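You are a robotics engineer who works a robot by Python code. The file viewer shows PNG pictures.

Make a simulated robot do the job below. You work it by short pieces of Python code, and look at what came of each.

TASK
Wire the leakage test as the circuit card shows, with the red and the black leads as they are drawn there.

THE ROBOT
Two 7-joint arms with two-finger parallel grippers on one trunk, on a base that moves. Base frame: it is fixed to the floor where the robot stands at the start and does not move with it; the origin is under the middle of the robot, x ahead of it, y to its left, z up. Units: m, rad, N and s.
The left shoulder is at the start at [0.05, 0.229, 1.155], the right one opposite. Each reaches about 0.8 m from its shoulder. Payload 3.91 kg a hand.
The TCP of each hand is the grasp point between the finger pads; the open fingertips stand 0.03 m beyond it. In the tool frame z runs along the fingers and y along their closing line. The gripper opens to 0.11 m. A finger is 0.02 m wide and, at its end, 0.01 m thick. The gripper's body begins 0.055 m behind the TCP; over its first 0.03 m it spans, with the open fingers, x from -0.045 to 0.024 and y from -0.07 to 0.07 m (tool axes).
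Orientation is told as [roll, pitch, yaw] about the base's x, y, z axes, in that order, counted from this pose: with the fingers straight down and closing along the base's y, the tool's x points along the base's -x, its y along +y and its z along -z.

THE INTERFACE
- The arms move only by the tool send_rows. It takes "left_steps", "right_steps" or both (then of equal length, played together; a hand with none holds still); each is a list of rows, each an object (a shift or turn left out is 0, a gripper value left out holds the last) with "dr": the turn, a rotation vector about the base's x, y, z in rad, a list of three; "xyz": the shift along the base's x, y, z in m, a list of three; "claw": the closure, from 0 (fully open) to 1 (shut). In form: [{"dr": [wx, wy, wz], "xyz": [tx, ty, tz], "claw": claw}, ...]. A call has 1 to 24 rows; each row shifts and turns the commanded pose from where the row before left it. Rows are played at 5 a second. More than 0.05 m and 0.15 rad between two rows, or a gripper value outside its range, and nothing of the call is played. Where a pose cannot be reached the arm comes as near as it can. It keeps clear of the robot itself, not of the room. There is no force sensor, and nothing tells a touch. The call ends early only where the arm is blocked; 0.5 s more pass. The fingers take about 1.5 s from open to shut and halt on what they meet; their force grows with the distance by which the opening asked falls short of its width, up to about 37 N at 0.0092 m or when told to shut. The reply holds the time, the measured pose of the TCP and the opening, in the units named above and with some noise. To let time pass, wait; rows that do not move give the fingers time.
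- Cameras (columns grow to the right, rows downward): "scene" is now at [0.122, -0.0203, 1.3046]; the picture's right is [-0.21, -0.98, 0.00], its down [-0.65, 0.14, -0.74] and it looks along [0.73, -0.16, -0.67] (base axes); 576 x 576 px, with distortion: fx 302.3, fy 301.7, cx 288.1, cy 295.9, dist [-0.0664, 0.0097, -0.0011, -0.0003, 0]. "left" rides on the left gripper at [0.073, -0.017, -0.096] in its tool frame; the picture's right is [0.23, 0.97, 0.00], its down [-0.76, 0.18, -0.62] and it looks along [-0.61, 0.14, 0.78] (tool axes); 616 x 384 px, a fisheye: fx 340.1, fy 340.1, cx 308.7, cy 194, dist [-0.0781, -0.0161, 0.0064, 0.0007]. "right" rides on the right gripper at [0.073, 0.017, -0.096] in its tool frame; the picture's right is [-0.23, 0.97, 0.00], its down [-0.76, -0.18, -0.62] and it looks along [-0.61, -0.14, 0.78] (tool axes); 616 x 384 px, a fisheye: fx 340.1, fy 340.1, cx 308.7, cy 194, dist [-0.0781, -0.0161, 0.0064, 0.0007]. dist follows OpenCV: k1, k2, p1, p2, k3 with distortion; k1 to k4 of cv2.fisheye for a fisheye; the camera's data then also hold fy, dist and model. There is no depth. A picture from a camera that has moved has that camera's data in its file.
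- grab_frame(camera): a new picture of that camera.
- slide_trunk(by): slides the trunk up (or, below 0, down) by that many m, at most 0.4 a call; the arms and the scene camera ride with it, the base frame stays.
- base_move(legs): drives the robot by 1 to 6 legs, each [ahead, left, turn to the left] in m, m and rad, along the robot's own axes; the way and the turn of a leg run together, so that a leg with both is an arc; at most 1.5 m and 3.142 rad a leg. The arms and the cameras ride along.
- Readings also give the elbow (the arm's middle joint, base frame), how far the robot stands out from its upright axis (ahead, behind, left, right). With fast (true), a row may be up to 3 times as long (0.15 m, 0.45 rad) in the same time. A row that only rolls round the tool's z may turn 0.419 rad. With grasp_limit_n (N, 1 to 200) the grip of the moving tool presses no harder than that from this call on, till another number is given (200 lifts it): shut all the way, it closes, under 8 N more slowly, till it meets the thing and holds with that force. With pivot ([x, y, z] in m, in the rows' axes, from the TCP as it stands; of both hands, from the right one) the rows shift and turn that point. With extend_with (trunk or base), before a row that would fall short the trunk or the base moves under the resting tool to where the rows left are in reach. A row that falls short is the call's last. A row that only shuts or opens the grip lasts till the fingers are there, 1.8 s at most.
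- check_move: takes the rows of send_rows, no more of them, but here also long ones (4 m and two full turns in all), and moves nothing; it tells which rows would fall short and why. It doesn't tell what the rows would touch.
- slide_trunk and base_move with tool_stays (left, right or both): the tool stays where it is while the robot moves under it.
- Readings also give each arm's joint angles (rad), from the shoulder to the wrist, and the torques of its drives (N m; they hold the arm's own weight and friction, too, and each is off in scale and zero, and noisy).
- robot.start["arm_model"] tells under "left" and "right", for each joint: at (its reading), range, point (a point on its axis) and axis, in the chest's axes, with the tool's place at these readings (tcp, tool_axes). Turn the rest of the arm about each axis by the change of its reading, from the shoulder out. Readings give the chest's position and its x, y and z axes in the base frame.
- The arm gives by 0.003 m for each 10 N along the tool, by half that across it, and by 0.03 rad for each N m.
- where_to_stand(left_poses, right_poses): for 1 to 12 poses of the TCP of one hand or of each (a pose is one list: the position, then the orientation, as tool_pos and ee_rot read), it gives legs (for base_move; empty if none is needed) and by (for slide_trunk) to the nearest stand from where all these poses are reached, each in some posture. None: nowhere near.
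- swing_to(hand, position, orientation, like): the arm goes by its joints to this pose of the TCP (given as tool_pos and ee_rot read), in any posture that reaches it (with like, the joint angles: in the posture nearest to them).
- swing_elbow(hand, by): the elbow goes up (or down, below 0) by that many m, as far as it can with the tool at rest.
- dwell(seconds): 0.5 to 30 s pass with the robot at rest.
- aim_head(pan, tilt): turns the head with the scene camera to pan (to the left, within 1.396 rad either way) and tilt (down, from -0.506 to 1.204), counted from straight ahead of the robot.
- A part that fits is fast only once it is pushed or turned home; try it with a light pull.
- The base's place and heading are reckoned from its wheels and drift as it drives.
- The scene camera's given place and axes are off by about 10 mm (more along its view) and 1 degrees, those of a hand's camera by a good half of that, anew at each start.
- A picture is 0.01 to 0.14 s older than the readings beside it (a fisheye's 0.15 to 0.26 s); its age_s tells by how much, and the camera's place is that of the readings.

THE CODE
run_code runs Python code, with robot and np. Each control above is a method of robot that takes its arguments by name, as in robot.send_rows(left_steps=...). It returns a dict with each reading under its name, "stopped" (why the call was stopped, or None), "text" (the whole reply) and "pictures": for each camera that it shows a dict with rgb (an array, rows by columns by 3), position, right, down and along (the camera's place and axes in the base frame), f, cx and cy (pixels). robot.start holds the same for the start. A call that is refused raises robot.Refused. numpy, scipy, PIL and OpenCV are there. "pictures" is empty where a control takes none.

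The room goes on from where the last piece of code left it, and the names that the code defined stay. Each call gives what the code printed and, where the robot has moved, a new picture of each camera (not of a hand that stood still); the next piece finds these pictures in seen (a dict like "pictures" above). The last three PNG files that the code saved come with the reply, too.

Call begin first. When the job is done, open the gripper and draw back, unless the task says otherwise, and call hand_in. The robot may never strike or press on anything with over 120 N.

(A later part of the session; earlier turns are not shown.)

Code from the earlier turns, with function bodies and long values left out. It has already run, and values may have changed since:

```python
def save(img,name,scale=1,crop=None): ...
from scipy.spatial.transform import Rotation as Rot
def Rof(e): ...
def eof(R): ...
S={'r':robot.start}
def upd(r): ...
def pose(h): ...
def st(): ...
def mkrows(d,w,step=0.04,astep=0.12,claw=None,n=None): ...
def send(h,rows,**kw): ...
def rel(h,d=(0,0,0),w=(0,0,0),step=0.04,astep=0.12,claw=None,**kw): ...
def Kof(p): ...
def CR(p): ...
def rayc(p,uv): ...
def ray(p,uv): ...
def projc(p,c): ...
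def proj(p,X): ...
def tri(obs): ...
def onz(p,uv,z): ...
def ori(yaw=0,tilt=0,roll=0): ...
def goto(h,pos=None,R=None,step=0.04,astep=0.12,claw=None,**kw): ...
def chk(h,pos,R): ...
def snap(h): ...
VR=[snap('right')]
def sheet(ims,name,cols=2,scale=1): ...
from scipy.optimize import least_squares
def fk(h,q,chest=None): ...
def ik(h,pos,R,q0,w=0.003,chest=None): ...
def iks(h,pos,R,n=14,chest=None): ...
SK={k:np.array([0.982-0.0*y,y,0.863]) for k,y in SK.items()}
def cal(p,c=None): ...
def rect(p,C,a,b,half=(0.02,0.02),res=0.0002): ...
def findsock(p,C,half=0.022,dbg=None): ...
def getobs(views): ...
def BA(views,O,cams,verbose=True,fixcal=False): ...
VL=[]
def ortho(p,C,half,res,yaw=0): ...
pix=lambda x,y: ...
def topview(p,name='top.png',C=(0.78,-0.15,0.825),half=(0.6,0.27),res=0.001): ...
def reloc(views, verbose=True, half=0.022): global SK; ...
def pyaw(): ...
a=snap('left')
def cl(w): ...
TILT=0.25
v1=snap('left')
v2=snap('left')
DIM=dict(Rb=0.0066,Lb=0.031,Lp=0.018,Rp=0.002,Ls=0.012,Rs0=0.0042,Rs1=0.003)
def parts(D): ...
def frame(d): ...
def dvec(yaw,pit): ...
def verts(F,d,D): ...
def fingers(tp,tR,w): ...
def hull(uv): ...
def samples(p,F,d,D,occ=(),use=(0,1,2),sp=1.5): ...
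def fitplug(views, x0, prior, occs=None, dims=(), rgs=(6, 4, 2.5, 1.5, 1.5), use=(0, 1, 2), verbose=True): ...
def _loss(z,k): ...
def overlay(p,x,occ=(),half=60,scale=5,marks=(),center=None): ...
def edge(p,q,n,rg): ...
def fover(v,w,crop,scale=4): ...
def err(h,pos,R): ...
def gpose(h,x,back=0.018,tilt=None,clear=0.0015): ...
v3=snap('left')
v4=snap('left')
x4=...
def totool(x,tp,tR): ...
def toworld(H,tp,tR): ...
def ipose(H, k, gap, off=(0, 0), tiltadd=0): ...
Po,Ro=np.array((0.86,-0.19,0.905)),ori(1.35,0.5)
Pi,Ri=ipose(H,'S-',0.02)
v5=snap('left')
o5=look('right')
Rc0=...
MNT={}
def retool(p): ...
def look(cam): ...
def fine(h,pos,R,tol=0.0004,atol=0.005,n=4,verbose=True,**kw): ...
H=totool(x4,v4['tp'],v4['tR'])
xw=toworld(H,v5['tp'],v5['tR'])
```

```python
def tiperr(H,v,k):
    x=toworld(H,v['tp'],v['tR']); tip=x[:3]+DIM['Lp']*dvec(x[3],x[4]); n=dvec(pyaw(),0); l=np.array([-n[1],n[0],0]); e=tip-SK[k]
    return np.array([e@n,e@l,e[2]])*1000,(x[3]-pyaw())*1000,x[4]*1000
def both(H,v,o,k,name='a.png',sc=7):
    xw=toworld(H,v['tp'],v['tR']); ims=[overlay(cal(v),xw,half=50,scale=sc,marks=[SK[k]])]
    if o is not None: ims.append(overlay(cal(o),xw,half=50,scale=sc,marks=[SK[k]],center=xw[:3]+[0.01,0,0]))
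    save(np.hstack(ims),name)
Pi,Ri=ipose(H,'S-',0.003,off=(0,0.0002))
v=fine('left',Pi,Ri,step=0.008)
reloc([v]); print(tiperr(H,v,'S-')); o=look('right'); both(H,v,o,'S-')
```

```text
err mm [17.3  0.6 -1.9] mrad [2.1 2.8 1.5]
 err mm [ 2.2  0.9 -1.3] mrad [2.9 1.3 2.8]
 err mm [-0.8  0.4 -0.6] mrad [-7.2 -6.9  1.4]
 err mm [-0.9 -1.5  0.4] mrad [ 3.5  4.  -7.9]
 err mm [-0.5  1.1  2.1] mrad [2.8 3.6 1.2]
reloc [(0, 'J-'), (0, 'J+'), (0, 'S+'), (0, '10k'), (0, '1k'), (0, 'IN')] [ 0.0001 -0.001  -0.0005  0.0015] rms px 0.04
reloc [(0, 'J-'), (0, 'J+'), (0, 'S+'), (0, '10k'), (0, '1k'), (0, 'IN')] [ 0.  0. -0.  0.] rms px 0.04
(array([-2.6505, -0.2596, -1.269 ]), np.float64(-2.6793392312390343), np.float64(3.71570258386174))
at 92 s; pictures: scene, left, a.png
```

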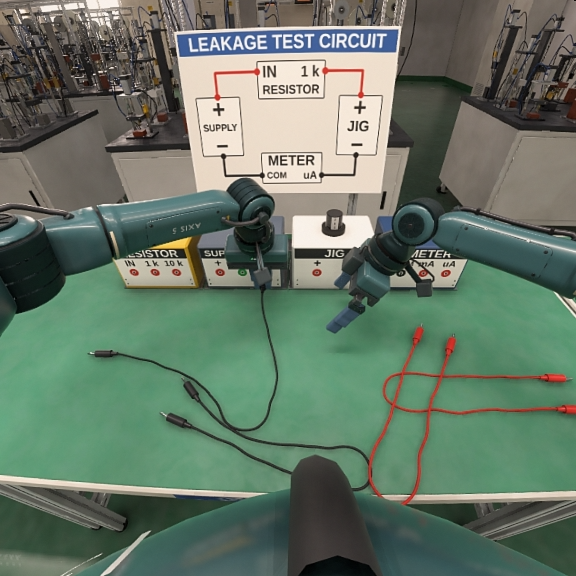

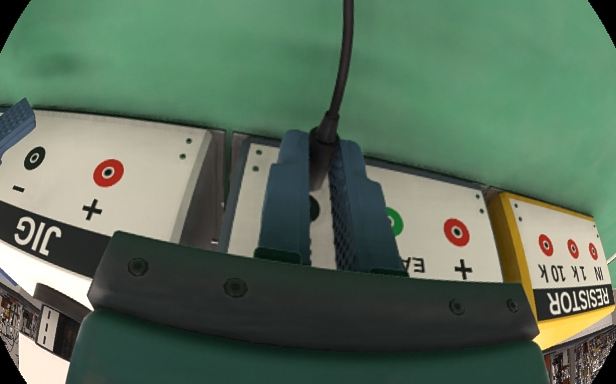

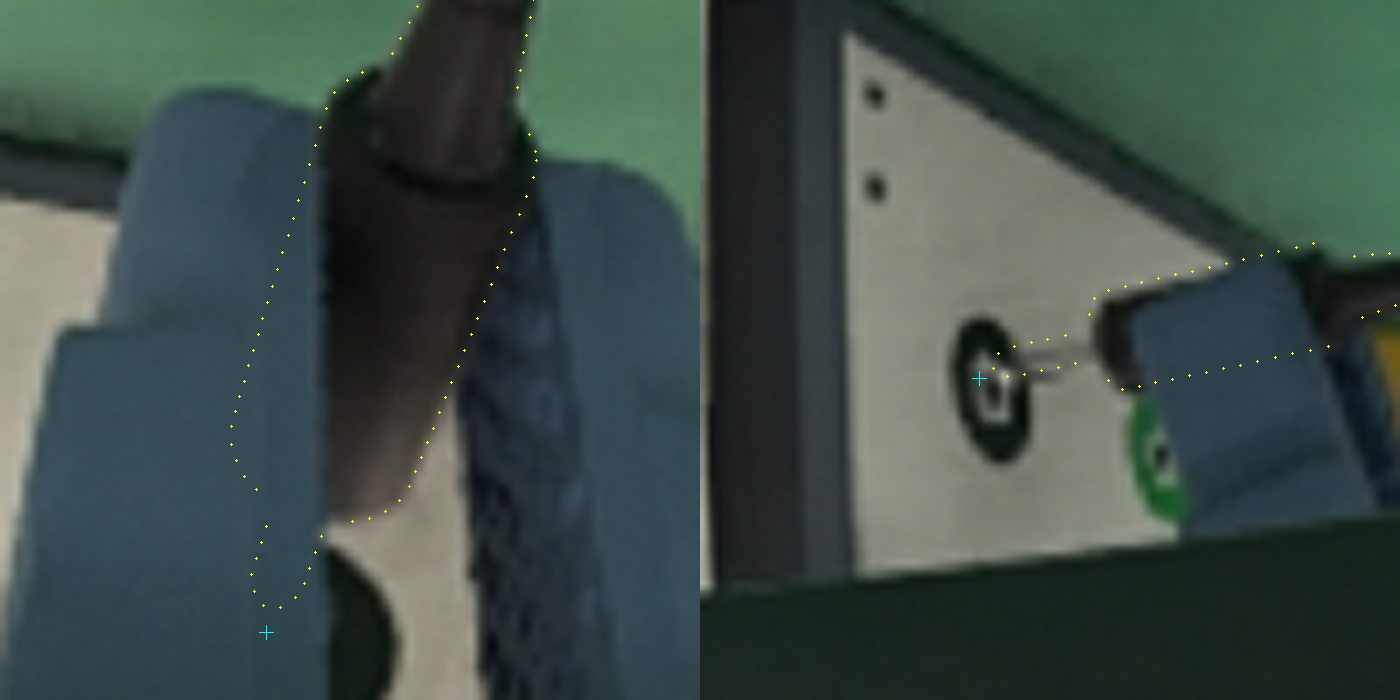

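```python
def vis(v,half=0.022):
    # camera pose corrected by the sockets seen (map fixed)
    p=cal(v); O=[(k,b[0]) for k in SK for b in [findsock(p,SK[k],half)] if b is not None]
    if len(O)<2: print('few sockets',len(O)); return v
    X=np.array([SK[k] for k,_ in O]);U=np.array([u for _,u in O])
    s=least_squares(lambda e:np.r_[(proj(cal(cal(v,e)),X)-U).ravel()/0.15,e/np.array([.001]*3+[.002]*3)],np.zeros(6),x_scale=0.001,loss='soft_l1',f_scale=2)
    q=retool(cal(v,s.x)); q['n']=len(O); return q
def rep(h,k,tag=''):
    v=look(h); q=vis(v); e=tiperr(H,q,k); e0=tiperr(H,v,k)
    print(tag,'vis',e[0].round(2),'%.0f %.0f'%e[1:],'| cam',e0[0].round(2),'| read',(pose(h)[0]*1000).round(1),'tq',S['r'][h+'_joint torques'],q.get('n')); return q
for d in [(-0.005,0,0),(0,0,0),(0,0,0),(0,0,0.001),(0,0,0.001),(0,0,-0.001),(0,0.001,0),(0,-0.001,0),(0,0,0)]:
    send('left',[{'xyz':list(d)},{},{}]); rep('left','S-',str(d))
```

```text
(-0.005, 0, 0) vis [-6.86  0.84 -1.34] -2 4 | cam [-7.21  2.34 -1.13] | read [926.8 -34.3 900.5] tq [15.41, -0.52, 5.34, -0.51, -0.13, -0.03, -0.06] 6
(0, 0, 0) vis [-6.89  0.67 -1.46] -2 4 | cam [-7.31  2.21 -1.25] | read [926.8 -34.4 900.5] tq [15.26, -0.19, 5.63, -0.07, -0.24, -0.03, -0.06] 6
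(0, 0, 0) vis [-6.89  0.64 -1.47] -2 4 | cam [-7.31  2.19 -1.25] | read [926.8 -34.5 900.5] tq [15.47, 0.28, 5.58, -0.26, -0.21, -0.09, -0.06] 6
(0, 0, 0.001) vis [-6.93  0.54  0.65] -3 2 | cam [-7.17  2.09  0.95] | read [926.7 -33.9 901.8] tq [15.35, 0.06, 5.76, -0.28, -0.29, -0.06, -0.04] 6
(0, 0, 0.001) vis [-6.84  0.53  1.53] -2 3 | cam [-6.62  1.34  4.02] | read [927.5 -32.7 902.8] tq [15.6, 0.47, 5.85, -0.22, -0.22, -0.08, -0.08] 6
(0, 0, -0.001) vis [-6.66 -0.21  0.59] -2 3 | cam [-7.51  1.28  2.61] | read [927.3 -35.  902.5] tq [15.16, -0.21, 5.29, -0.32, -0.23, -0.08, -0.08] 6
(0, 0.001, 0) vis [-6.77  0.54  0.49] -3 4 | cam [-8.36  1.07  1.15] | read [928.1 -34.4 902.2] tq [15.49, 0.25, 5.48, -0.01, -0.22, -0.05, -0.06] 6
(0, -0.001, 0) vis [-6.68 -0.33  0.43] -2 3 | cam [-7.43  0.5   1.16] | read [928.  -34.2 901.8] tq [15.07, -0.05, 5.66, -0.29, -0.24, -0.07, -0.08] 6
(0, 0, 0) vis [-6.74 -0.44  0.4 ] -2 3 | cam [-7.42  0.32  1.17] | read [927.9 -34.3 901.8] tq [15.44, 0.07, 5.31, 0.09, -0.23, -0.11, -0.06] 6
at 98 s; pictures: scene, left
```

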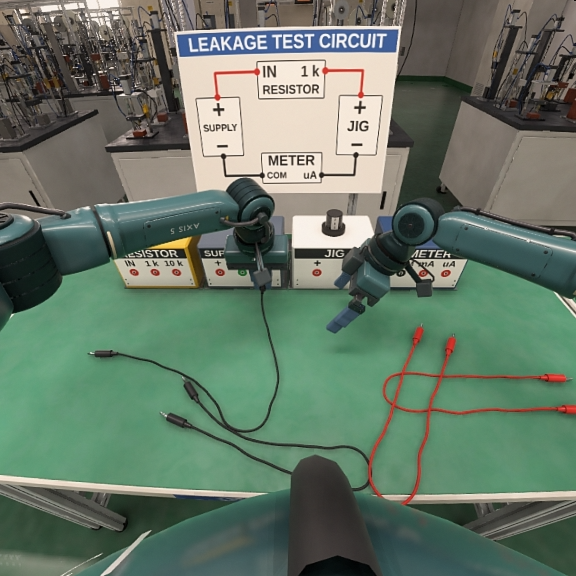

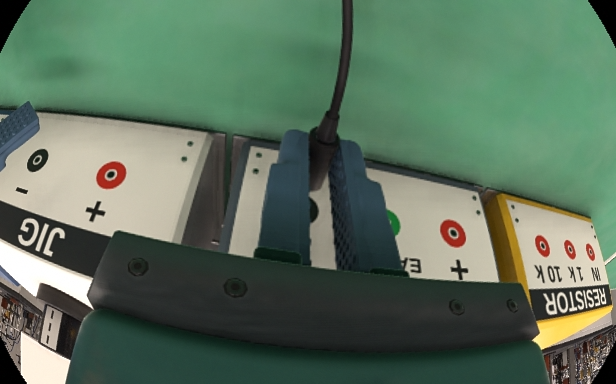

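```python
def nl(): 
    n=dvec(pyaw(),0); return n,np.array([-n[1],n[0],0])
def step(h,k,e,n=1,tag=''):
    nn,l=nl(); d=(nn*e[0]+l*e[1]+np.array([0,0,e[2]]))/1000
    send(h,mkrows(d,(0,0,0),n=n)+[{},{}]); return rep(h,k,tag or str(np.round(e,1)))
def servo(h,k,goal,tol=0.3,n=4,q=None):
    q=q or vis(look(h))
    for i in range(n):
        e=np.array(goal)-tiperr(H,q,k)[0]
        if abs(e[0])<1 and np.abs(e[1:]).max()<tol: break
        q=step(h,k,e*np.array([1,0.85,0.85]),n=max(1,int(np.ceil(np.abs(e).max()/8))))
    return q
q=servo('left','S-',(-1.5,0,0.5))
o=look('right'); both(H,q,vis(o),'S-','a.png')
for i in range(3): q=step('left','S-',(3,0,0),n=2)
o=look('right'); both(H,q,vis(o),'S-','b.png')
```

```text
[5.2 0.4 0.1] vis [-1.55 -0.36 -0.89] -1 2 | cam [-2.2   1.15  1.4 ] | read [932.3 -36.  901.3] tq [15.47, 0.51, 5.54, 0.15, -0.3, -0.1, -0.01] 6
[0.1 0.3 1.2] vis [-1.07 -0.51  1.53] -2 2 | cam [-1.69  0.99  2.62] | read [932.9 -35.  903.9] tq [15.71, 0.43, 5.55, -0.2, -0.21, -0.07, -0.04] 6
[-0.4  0.4 -0.9] vis [-0.97  1.03  0.65] -2 2 | cam [-1.69  3.02  1.87] | read [932.2 -33.9 902.9] tq [15.5, 0.28, 5.56, -0.05, -0.25, -0.06, -0.03] 6
[-0.5 -0.9 -0.1] vis [-2.08  0.    0.49] -2 2 | cam [-3.24  1.04  2.13] | read [931.6 -34.5 902.2] tq [15.54, -0.19, 5.42, 0.07, -0.22, -0.06, -0.04] 6
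few sockets 1
[3 0 0] vis [-0.01 -0.29  0.51] -3 2 | cam [-0.09  0.69  1.68] | read [933.9 -33.6 902.6] tq [15.28, 0.43, 5.71, 0.07, -0.27, -0.12, 0.0] 6
[3 0 0] vis [ 1.82 -0.18  0.75] -3 3 | cam [1.38 1.4  0.89] | read [936.  -35.6 902.3] tq [15.2, -0.07, 5.14, -0.28, -0.33, -0.16, -0.03] 6
[3 0 0] vis [ 5.04 -0.15  0.95] -2 -1 | cam [4.55 1.88 2.52] | read [939.3 -35.1 903.2] tq [15.15, -0.1, 5.41, -1.05, -0.56, -0.36, -0.08] 6
few sockets 1
at 104 s; pictures: scene, left, a.png, b.png
```

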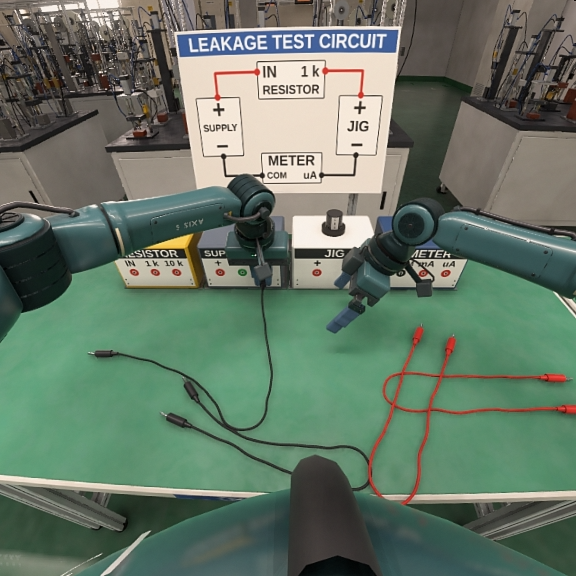

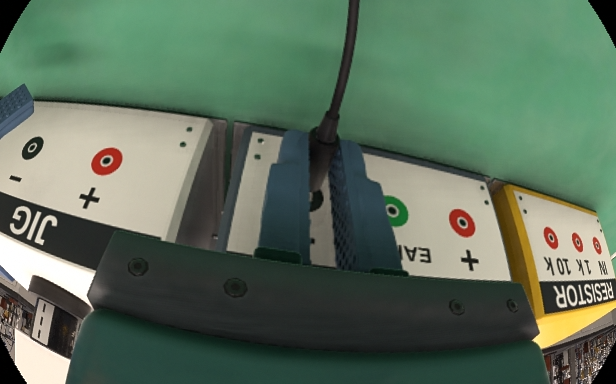

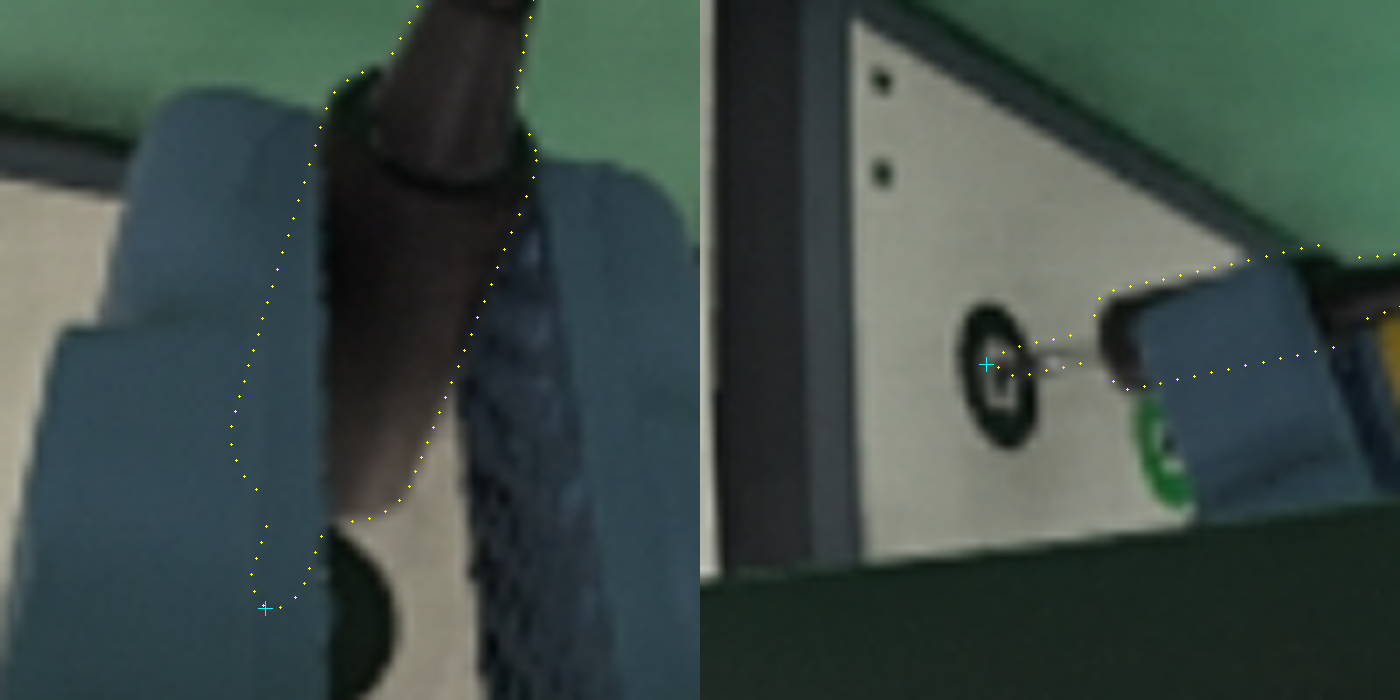

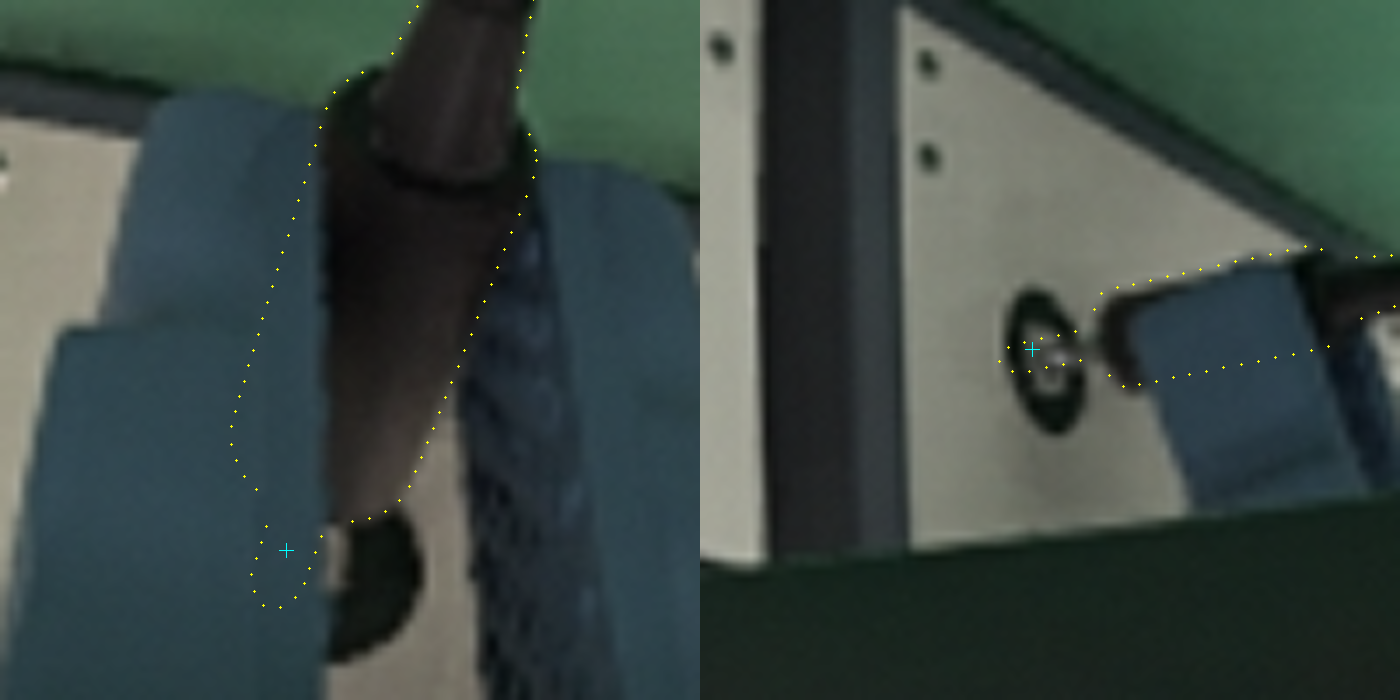

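```python
for i in range(7):
    d0=tiperr(H,q,'S-')[0][0]
    q=step('left','S-',(3,0,0),n=2)
    d1=tiperr(H,q,'S-')[0][0]
    if d1>18 or abs(S['r']['left_joint torques'][4])>2.5: break
o=look('right'); both(H,q,o,'S-','b.png')
```

```text
[3 0 0] vis [ 8.02 -0.1   0.98] -6 -4 | cam [7.33 1.09 1.7 ] | read [941.6 -34.9 903.4] tq [16.25, 1.11, 5.28, -1.39, -0.88, -0.2, 0.02] 6
[3 0 0] vis [10.34 -0.2   0.96] -5 -1 | cam [ 9.58 -0.18  1.24] | read [945.4 -34.4 901.9] tq [15.59, 1.18, 5.05, -1.26, -0.9, -0.37, -0.04] 6
[3 0 0] vis [11.42 -0.18  0.93] -3 -6 | cam [10.1   2.28  1.3 ] | read [946.  -34.8 903.3] tq [16.29, 1.64, 5.33, -2.18, -1.22, -0.92, -0.06] 6
[3 0 0] vis [12.73 -0.17  0.92] -4 -11 | cam [12.64  0.34  1.04] | read [948.  -35.3 902.9] tq [17.07, 1.39, 5.61, -3.04, -1.8, -1.51, -0.11] 6
[3 0 0] vis [16.79 -0.16  0.9 ] -4 -10 | cam [15.94  2.22  1.07] | read [951.6 -35.9 902.8] tq [17.07, 1.31, 5.14, -1.82, -1.55, -1.22, 0.0] 6
[3 0 0] vis [16.9  -0.17  0.84] -4 -18 | cam [15.8   1.92  1.69] | read [951.9 -36.  903.2] tq [19.17, 1.53, 5.75, -2.98, -2.39, -2.39, -0.07] 6
[3 0 0] vis [16.97 -0.26  0.68] -1 -26 | cam [16.7   1.67  2.05] | read [951.2 -34.8 904. ] tq [19.93, 1.39, 6.07, -4.42, -3.12, -3.68, -0.11] 6
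at 110 s; pictures: scene, left, b.png
```

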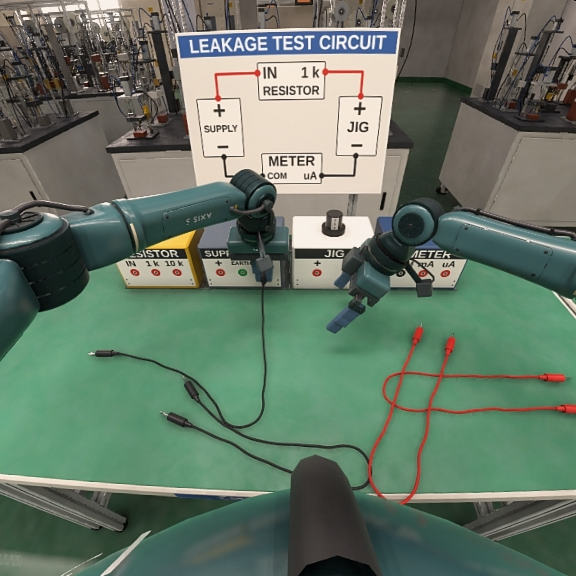

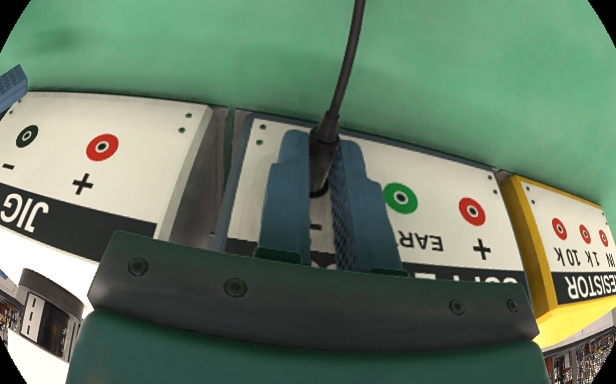

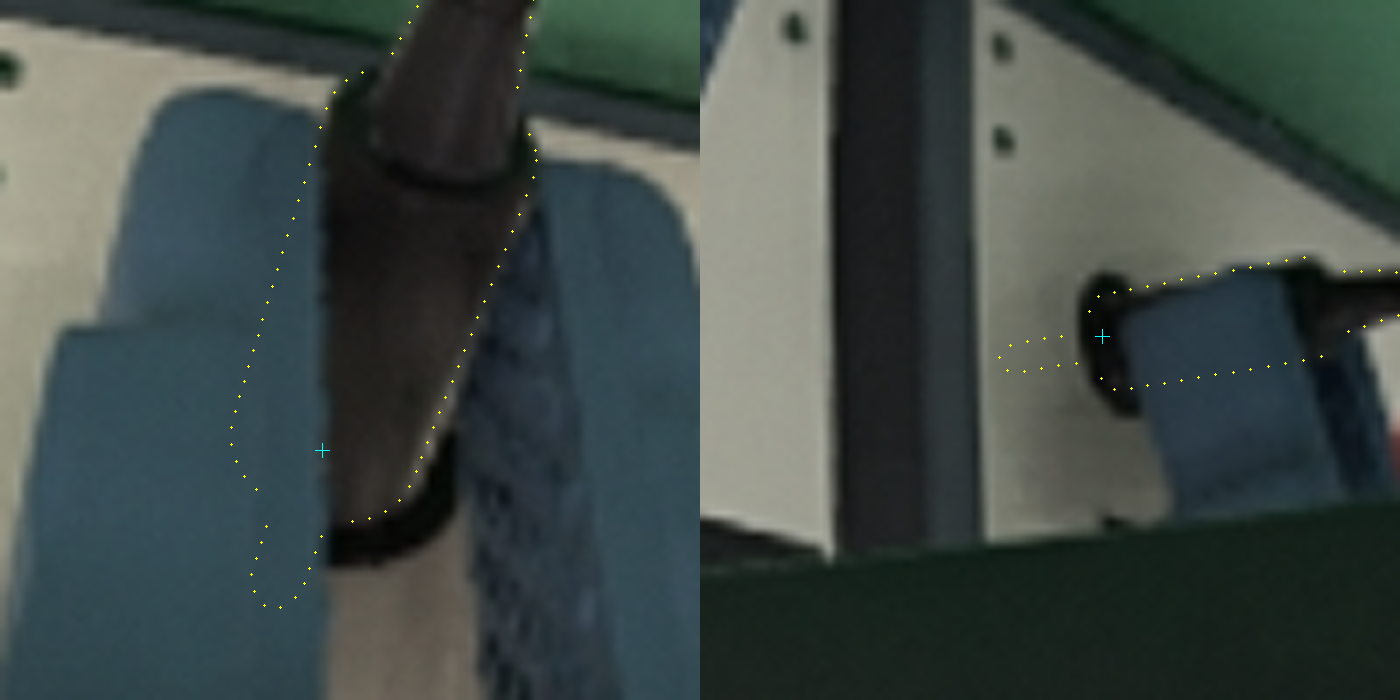

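```python
q=step('left','S-',(-7,0,0),n=2)
q=step('left','S-',(-3,0,0),n=2)
q=step('left','S-',(-2,0,0),n=2)
```

```text
[-7  0  0] vis [16.94 -0.24  0.82] -3 -10 | cam [16.28  0.73  2.02] | read [950.8 -34.4 901.8] tq [17.42, 1.3, 5.62, -1.61, -1.19, -0.91, -0.08] 6
[-3  0  0] vis [16.92 -0.23  0.86] -4 -2 | cam [16.84  0.31  1.79] | read [950.6 -34.3 901.6] tq [16.39, 1.7, 4.54, -0.96, -0.57, 0.19, -0.07] 6
[-2  0  0] vis [16.87 -0.2   0.87] -6 3 | cam [16.38  0.28  1.65] | read [950.4 -34.2 901.4] tq [15.23, 0.95, 4.48, -0.13, 0.03, 1.0, 0.01] 5
at 113 s; pictures: scene
```

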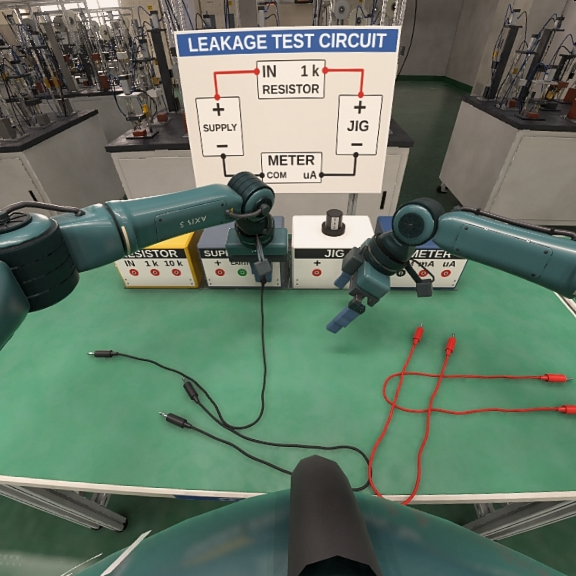

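```python
q=step('left','S-',(2.5,0,0),n=2)
send('left',[{'claw':cl(0.032)},{}])
rel('left',(-0.012,0,0.05),step=0.012)
v=snap('left'); o=look('right'); q=vis(v)
xs=np.r_[SK['S-'],pyaw(),0]
x=fitplug([cal(q)],xs,(xs,np.array([.005,.002,.0005,.1,.03])),use=(0,2),rgs=(4,3,2,1.5)); print(x[:3]-SK['S-'])
save(np.hstack([overlay(cal(q),xs,half=50,scale=7),overlay(cal(o),xs,half=50,scale=7)]),'a.png'); st()
```

```text
[2.5 0.  0. ] vis [16.71 -0.1   0.8 ] -6 -4 | cam [15.5   0.67  1.37] | read [950.4 -34.1 901.6] tq [16.51, 1.89, 4.51, -1.46, -0.88, -0.01, -0.03] 6
plug [ 0.9769 -0.0369  0.8738 -0.0315  0.0003] n 98 med res px 0.18 sd [0.001  0.0004 0.0005 0.0173 0.0293]
[-0.001   0.0003  0.    ]
left [0.9394, -0.0362, 0.9523] [0.005, -0.243, -0.035] 0.0323 q [1.56, 0.267, -1.616, 1.147, -1.749, 1.37, -2.26]
right [0.8608, -0.1916, 0.9099] [-0.004, -0.493, 1.349] 0.1101 q [1.316, 0.618, -1.447, 1.52, 1.606, -1.098, -0.531]
t 116.4 base [0.3316, -0.1043, -0.016] chest [0.3321, -0.1, 1.1561]
at 116 s; pictures: scene, left, a.png
```

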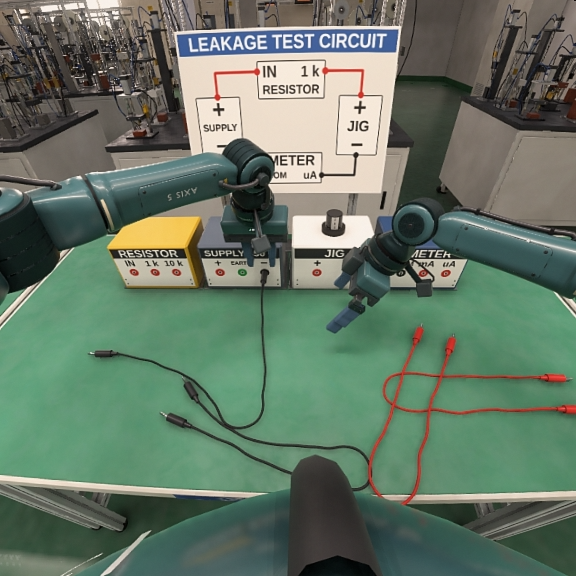

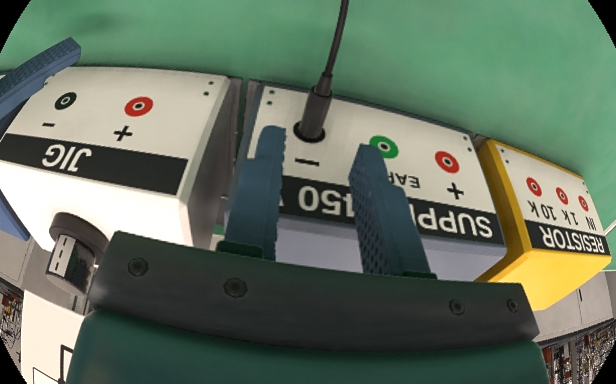

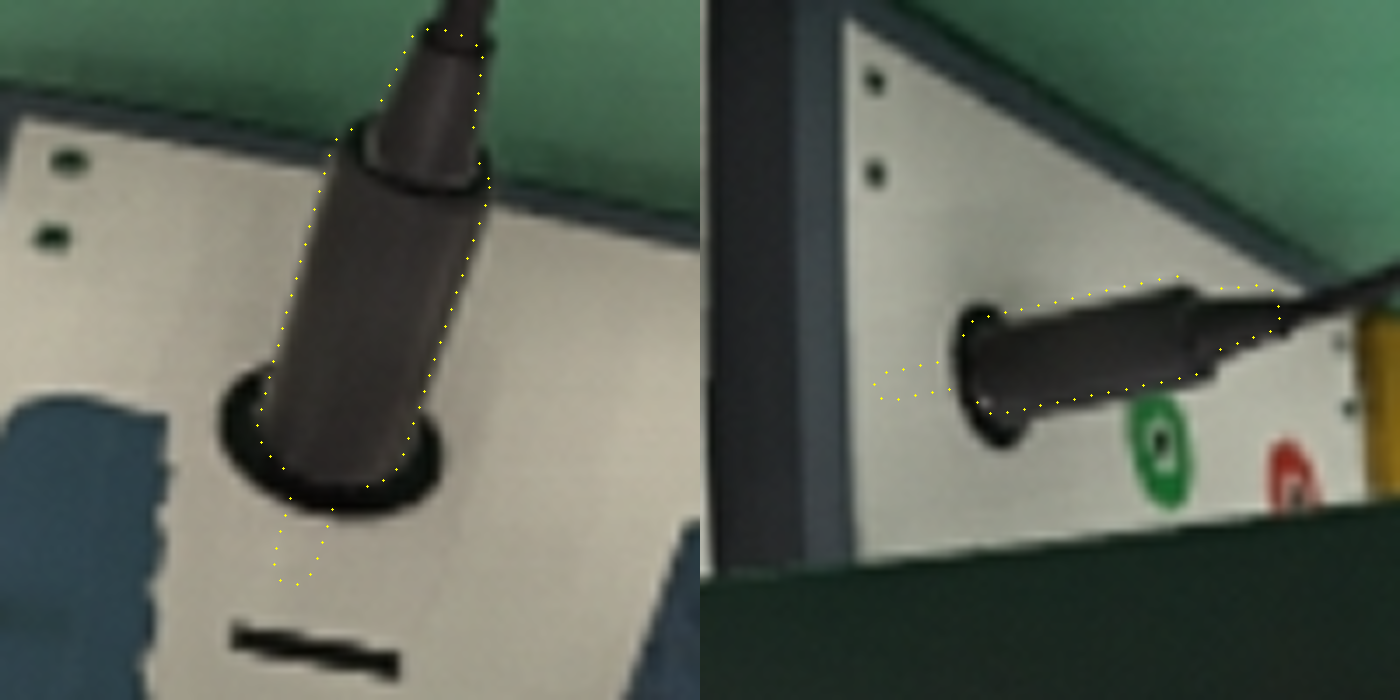

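```python
rel('right',(-0.03,-0.05,0.08))
goto('right',(0.66,-0.50,1.05),ori(0.3,0.2))
rel('left',(-0.06,0,0.04))
goto('left',(0.79,0.28,0.93),ori(1.5,TILT),claw=cl(0.036))
v=snap('left'); SC=look('scene'); topview(SC)
```

```text
at 124 s; pictures: scene, right, left, top.png
```

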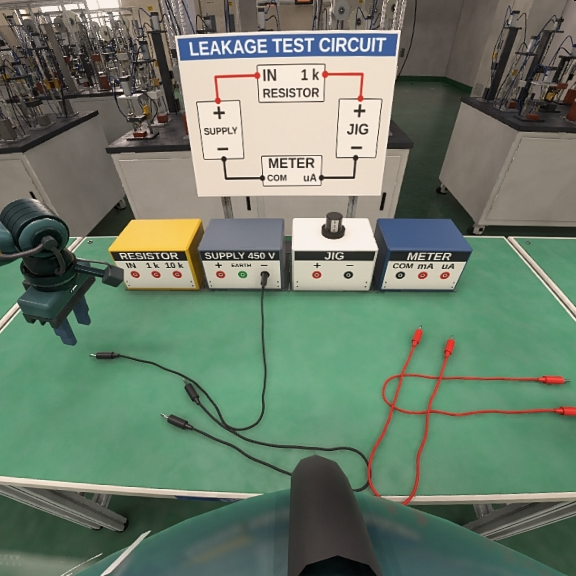

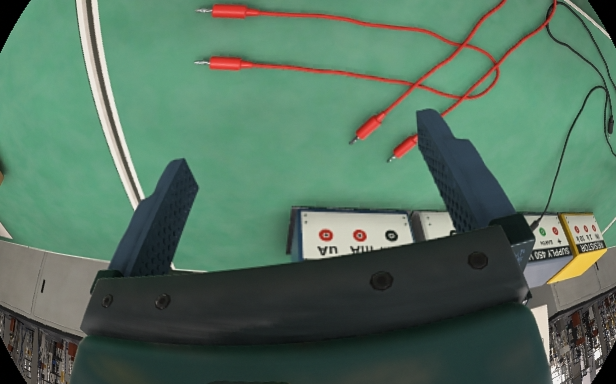

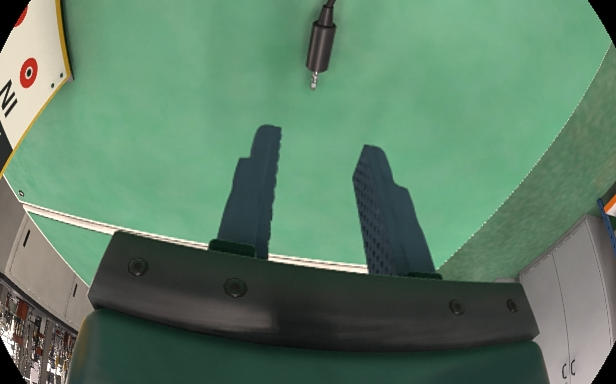

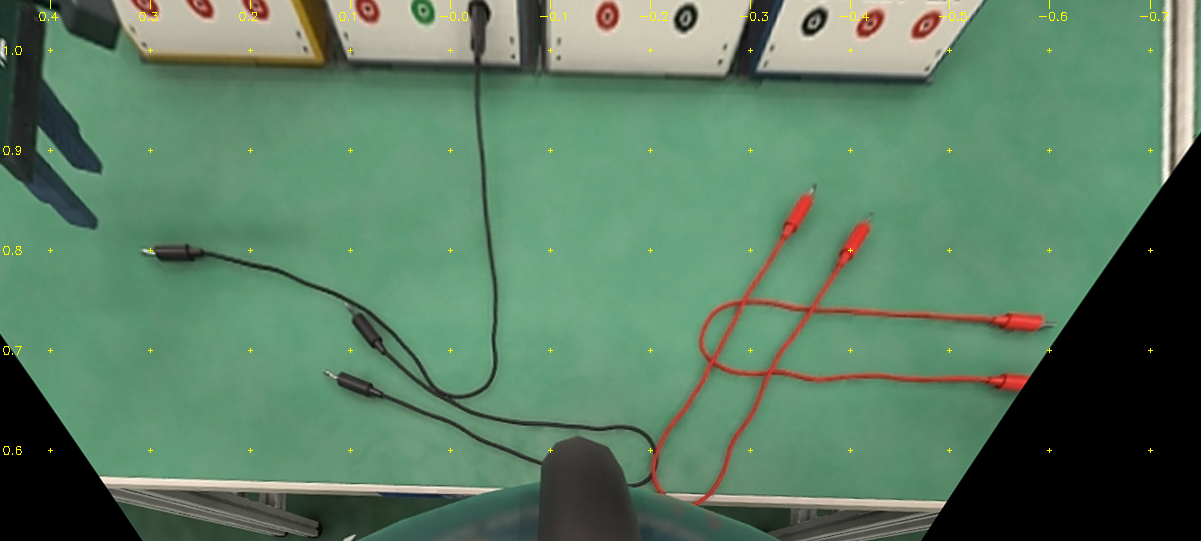

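```python
ZA=0.828
def guess(v,tip,rear):
    p=cal(v); A=onz(p,tip,ZA); B=onz(p,rear,ZA); d=A-B; yaw=np.arctan2(d[1],d[0]); d/=np.linalg.norm(d)
    print('len',np.linalg.norm(A-B))
    return np.r_[A-d*DIM['Lp'],yaw,0]
def fit1(v,x,w,zsd=0.0007,rgs=(5,4,3,2,1.5),psd=0.015):
    return fitplug([cal(v)],x,(np.r_[x[:2],ZA,x[3],0],np.array([.01,.01,zsd,.2,psd])),occs=[fingers(v['tp'],v['tR'],w)],use=(0,2),rgs=rgs)
def hover(h,x,w=0.036,up=0.016,**kw):
    Pg,Rg=gpose(h,x,**kw)
    goto(h,Pg+[0,0,up],Rg,step=0.02,claw=cl(w)); send(h,[{}])
    goto(h,Pg+[0,0,up],Rg); v=snap(h); x=fit1(v,x,w)
    save(overlay(cal(v),x,half=90,scale=4),'a.png'); return v,x
x=guess(v,(312,90),(327,7)); x=fit1(v,x,0.036)
v,x=hover('left',x)
```

```text
len 0.0604888000934413
plug [ 0.7931  0.2856  0.8281  1.5816 -0.0009] n 102 med res px 0.13 sd [0.0003 0.0005 0.0007 0.012  0.0149]
plug [ 0.794   0.2835  0.8277  1.5784 -0.0012] n 117 med res px 0.15 sd [0.0002 0.0007 0.0006 0.0096 0.0142]
at 127 s; pictures: scene, left, a.png
```

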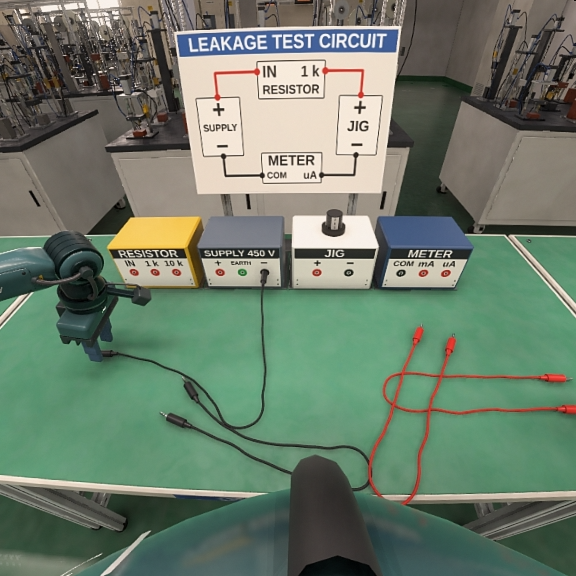

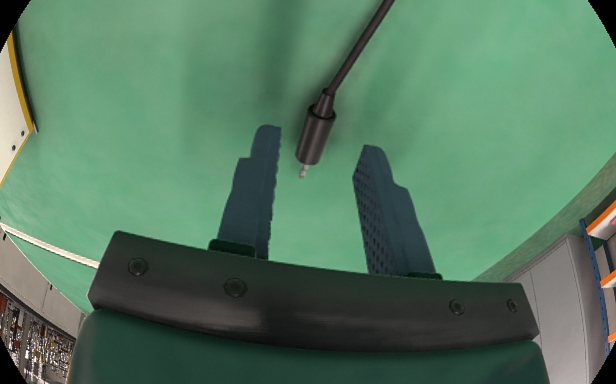

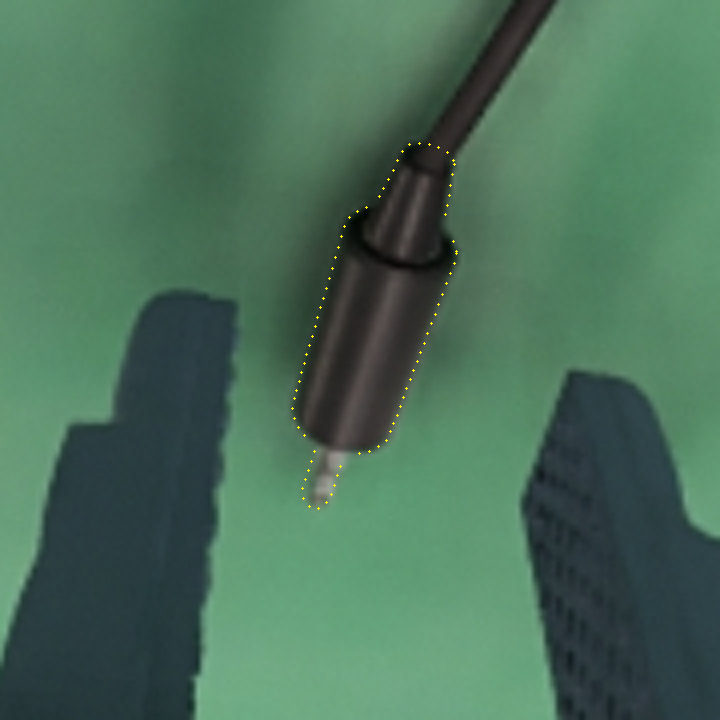

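```python
YC={'left':(0.0002,0.00015),'right':(0.0,0.0006)}
def canon(v):
    c0,Rm=MNT[v['cam']]; R=ori(0,TILT); q=dict(v); q['position']=R@c0; q['right'],q['down'],q['along']=(R@Rm).T; q['tp']=np.zeros(3); q['tR']=R; return q
def inhand(v,H,zsd=0.0007,psd=0.01,name='a.png',rgs=(4,3,2,1.5)):
    h=v['cam']; q=canon(v); x=toworld(H,q['tp'],q['tR']); m=x.copy(); m[1]=YC[h][0]; m[3]=0
    x=fitplug([cal(q)],m,(m,np.array([.01,YC[h][1],zsd,.005,psd])),occs=[fingers(q['tp'],q['tR'],0.0130)[(0 if h=='left' else 0):]],use=(0,2),rgs=rgs)
    if name: save(overlay(cal(q),x,half=60,scale=6),name)
    return totool(x,q['tp'],q['tR'])
def grasp(h,v,x,w=0.036,**kw):
    Pg,Rg=gpose(h,x,**kw)
    # relative to the camera's own place, so that its noise cancels in x, y
    d=Pg-v['tp']; d[2]=Pg[2]-(v['tp'][2]+pose(h)[0][2])/2
    wv=Rot.from_matrix(Rg@v['tR'].T).as_rotvec()
    send(h,mkrows(d,wv,n=4)+[{},{}]); v=look(h); x=fit1(v,x,w,rgs=(4,3,2,1.5))
    print('z',v['tp'][2],pose(h)[0][2],'tq',S['r'][h+'_joint torques'])
    Hh=totool(x,v['tp'],v['tR']); print('before',Hh)
    send(h,[{'claw':cl(0.018)}]); send(h,[{'claw':1.0},{}]); v=look(h); print('width',S['r'][h+'_width'])
    return inhand(v,Hh)
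H1=inhand(v5,H,name=None); print(H,H1)
H=grasp('left',v,x); print(H)
rel('left',(0,-0.01,0.06),step=0.015); v=snap('left'); H=inhand(v,H); print(H)
```

```text
plug [ 0.0242  0.0002 -0.0266  0.0006  0.0058] n 46 med res px 0.15 sd [0.0008 0.0001 0.0006 0.0044 0.0096]
(array([-0.017 ,  0.    ,  0.0318]), array([-0.9701,  0.0016,  0.2426])) (array([-0.0169,  0.0002,  0.0317]), array([-0.9703,  0.0006,  0.2418]))
plug [ 0.793   0.2829  0.8275  1.5832 -0.0009] n 121 med res px 0.26 sd [0.0002 0.0008 0.0006 0.0095 0.014 ]
z 0.8543394838251471 0.856 tq [10.24, 1.55, 5.44, 0.2, -0.35, 0.1, 0.0]
before (array([-0.0176,  0.0006,  0.0322]), array([-0.9683,  0.0063,  0.2498]))
width 0.0116
plug [ 0.0255  0.0001 -0.0273  0.0012 -0.002 ] n 46 med res px 0.15 sd [0.0009 0.0001 0.0006 0.0046 0.0097]
(array([-0.0179,  0.0001,  0.0327]), array([-0.9684,  0.0012,  0.2493]))
plug [ 0.0257  0.0002 -0.0275  0.0009 -0.0013] n 46 med res px 0.15 sd [0.0008 0.0001 0.0006 0.0044 0.0096]
(array([-0.0181,  0.0002,  0.033 ]), array([-0.9686,  0.0009,  0.2487]))
at 132 s; pictures: scene, left, a.png
```

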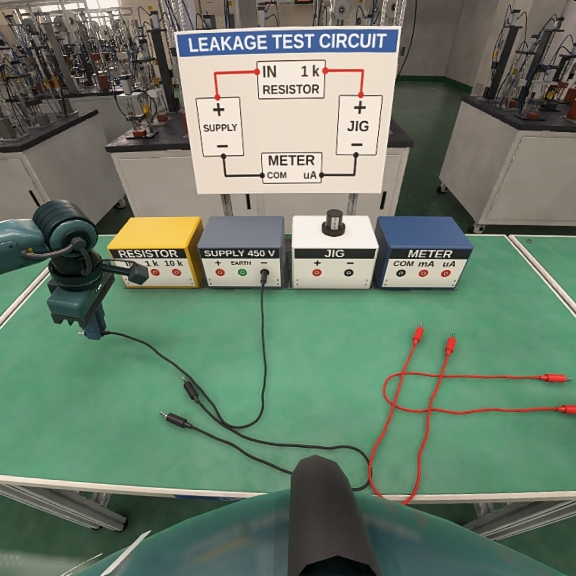

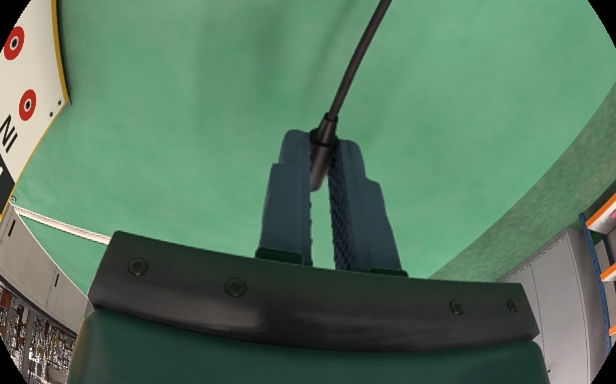

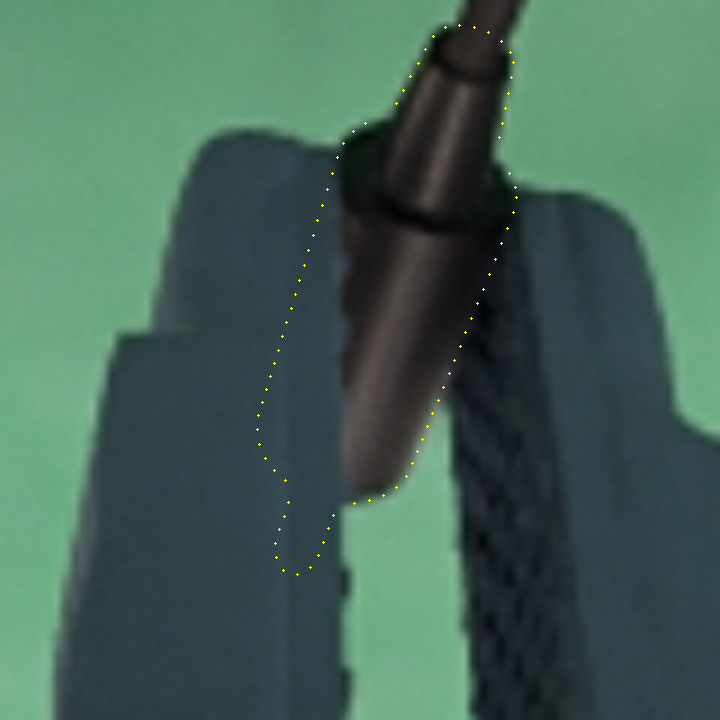

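```python
goto('left',(0.82,0.18,1.03),ori(1.0,TILT),step=0.025,astep=0.08)
goto('left',(0.85,0.0,1.10),ori(0.2,TILT),step=0.025,astep=0.08)
v=snap('left'); st(); Hn=inhand(v,H); print(Hn)
```

```text
left [0.8485, 0.0007, 1.099] [-0.003, -0.253, 0.199] 0.0116 q [1.782, 0.483, -1.454, 1.587, -1.625, 1.716, -1.838]
right [0.663, -0.5014, 1.0499] [0.005, -0.21, 0.308] 0.1101 q [1.735, 1.669, -1.435, 2.183, 1.693, -1.616, 0.206]
t 137.2 base [0.3316, -0.1043, -0.016] chest [0.3319, -0.1008, 1.1562]
plug [ 0.0259  0.0002 -0.0276  0.0017  0.0004] n 45 med res px 0.18 sd [0.0009 0.0001 0.0006 0.0045 0.0096]
(array([-0.0183,  0.0002,  0.0331]), array([-0.969 ,  0.0017,  0.247 ]))
at 137 s; pictures: scene, left, a.png
```

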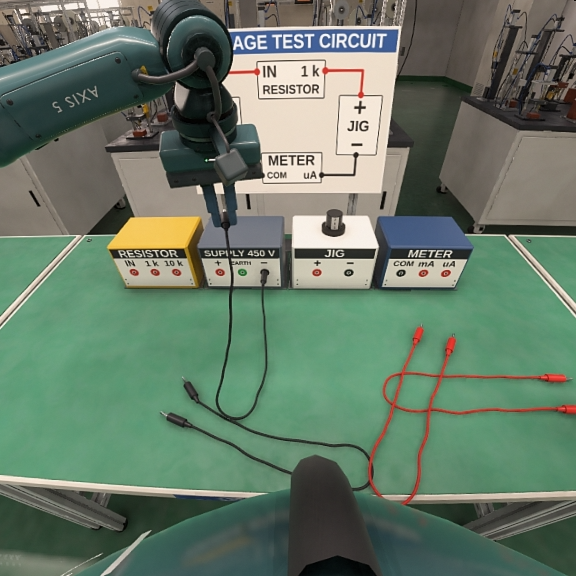

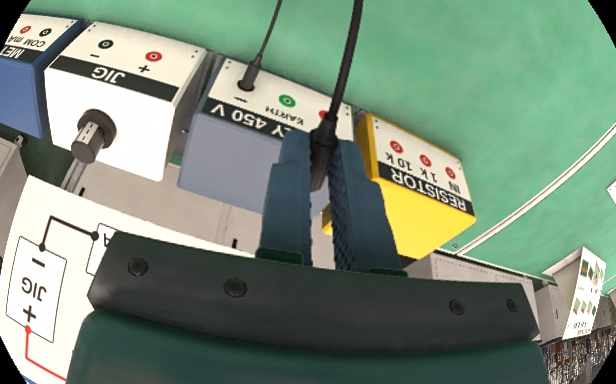

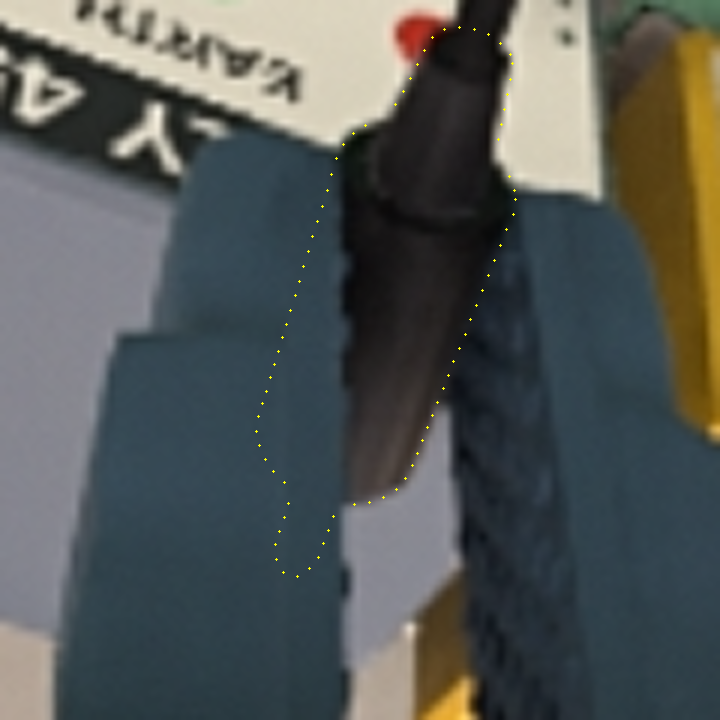

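```python
upd(robot.base_move(legs=[[0.0,-0.24,0]]))
Pi,Ri=ipose(H,'COM',0.04)
print(chk('left',ipose(H,'COM',-0.03)[0],Ri))
goto('left',Pi+[-0.02,0.02,0.08],Ri,step=0.025)
goto('left',Pi+[0,0,0.005],Ri,step=0.02)
v=snap('left'); reloc([v]); st(); print(pyaw())
```

```text
every row is in reach
reloc [(0, 'uA'), (0, 'mA'), (0, 'J-'), (0, 'J+'), (0, 'S+')] [-0.0028  0.0006 -0.0001 -0.0032] rms px 0.07
reloc [(0, 'uA'), (0, 'mA'), (0, 'J-'), (0, 'J+'), (0, 'S+')] [-0.      0.      0.     -0.0001] rms px 0.07
left [0.8841, -0.3363, 0.9034] [0.004, -0.251, -0.028] 0.0116 q [1.47, 0.182, -1.635, 1.271, -1.873, 1.354, -2.009]
right [0.6501, -0.7351, 1.0489] [0.005, -0.212, 0.296] 0.1101 q [1.735, 1.669, -1.435, 2.183, 1.693, -1.616, 0.206]
t 143.4 base [0.3229, -0.3289, -0.029] chest [0.3263, -0.3314, 1.156]
-0.029551585305225586
at 143 s; pictures: scene, right, left
```

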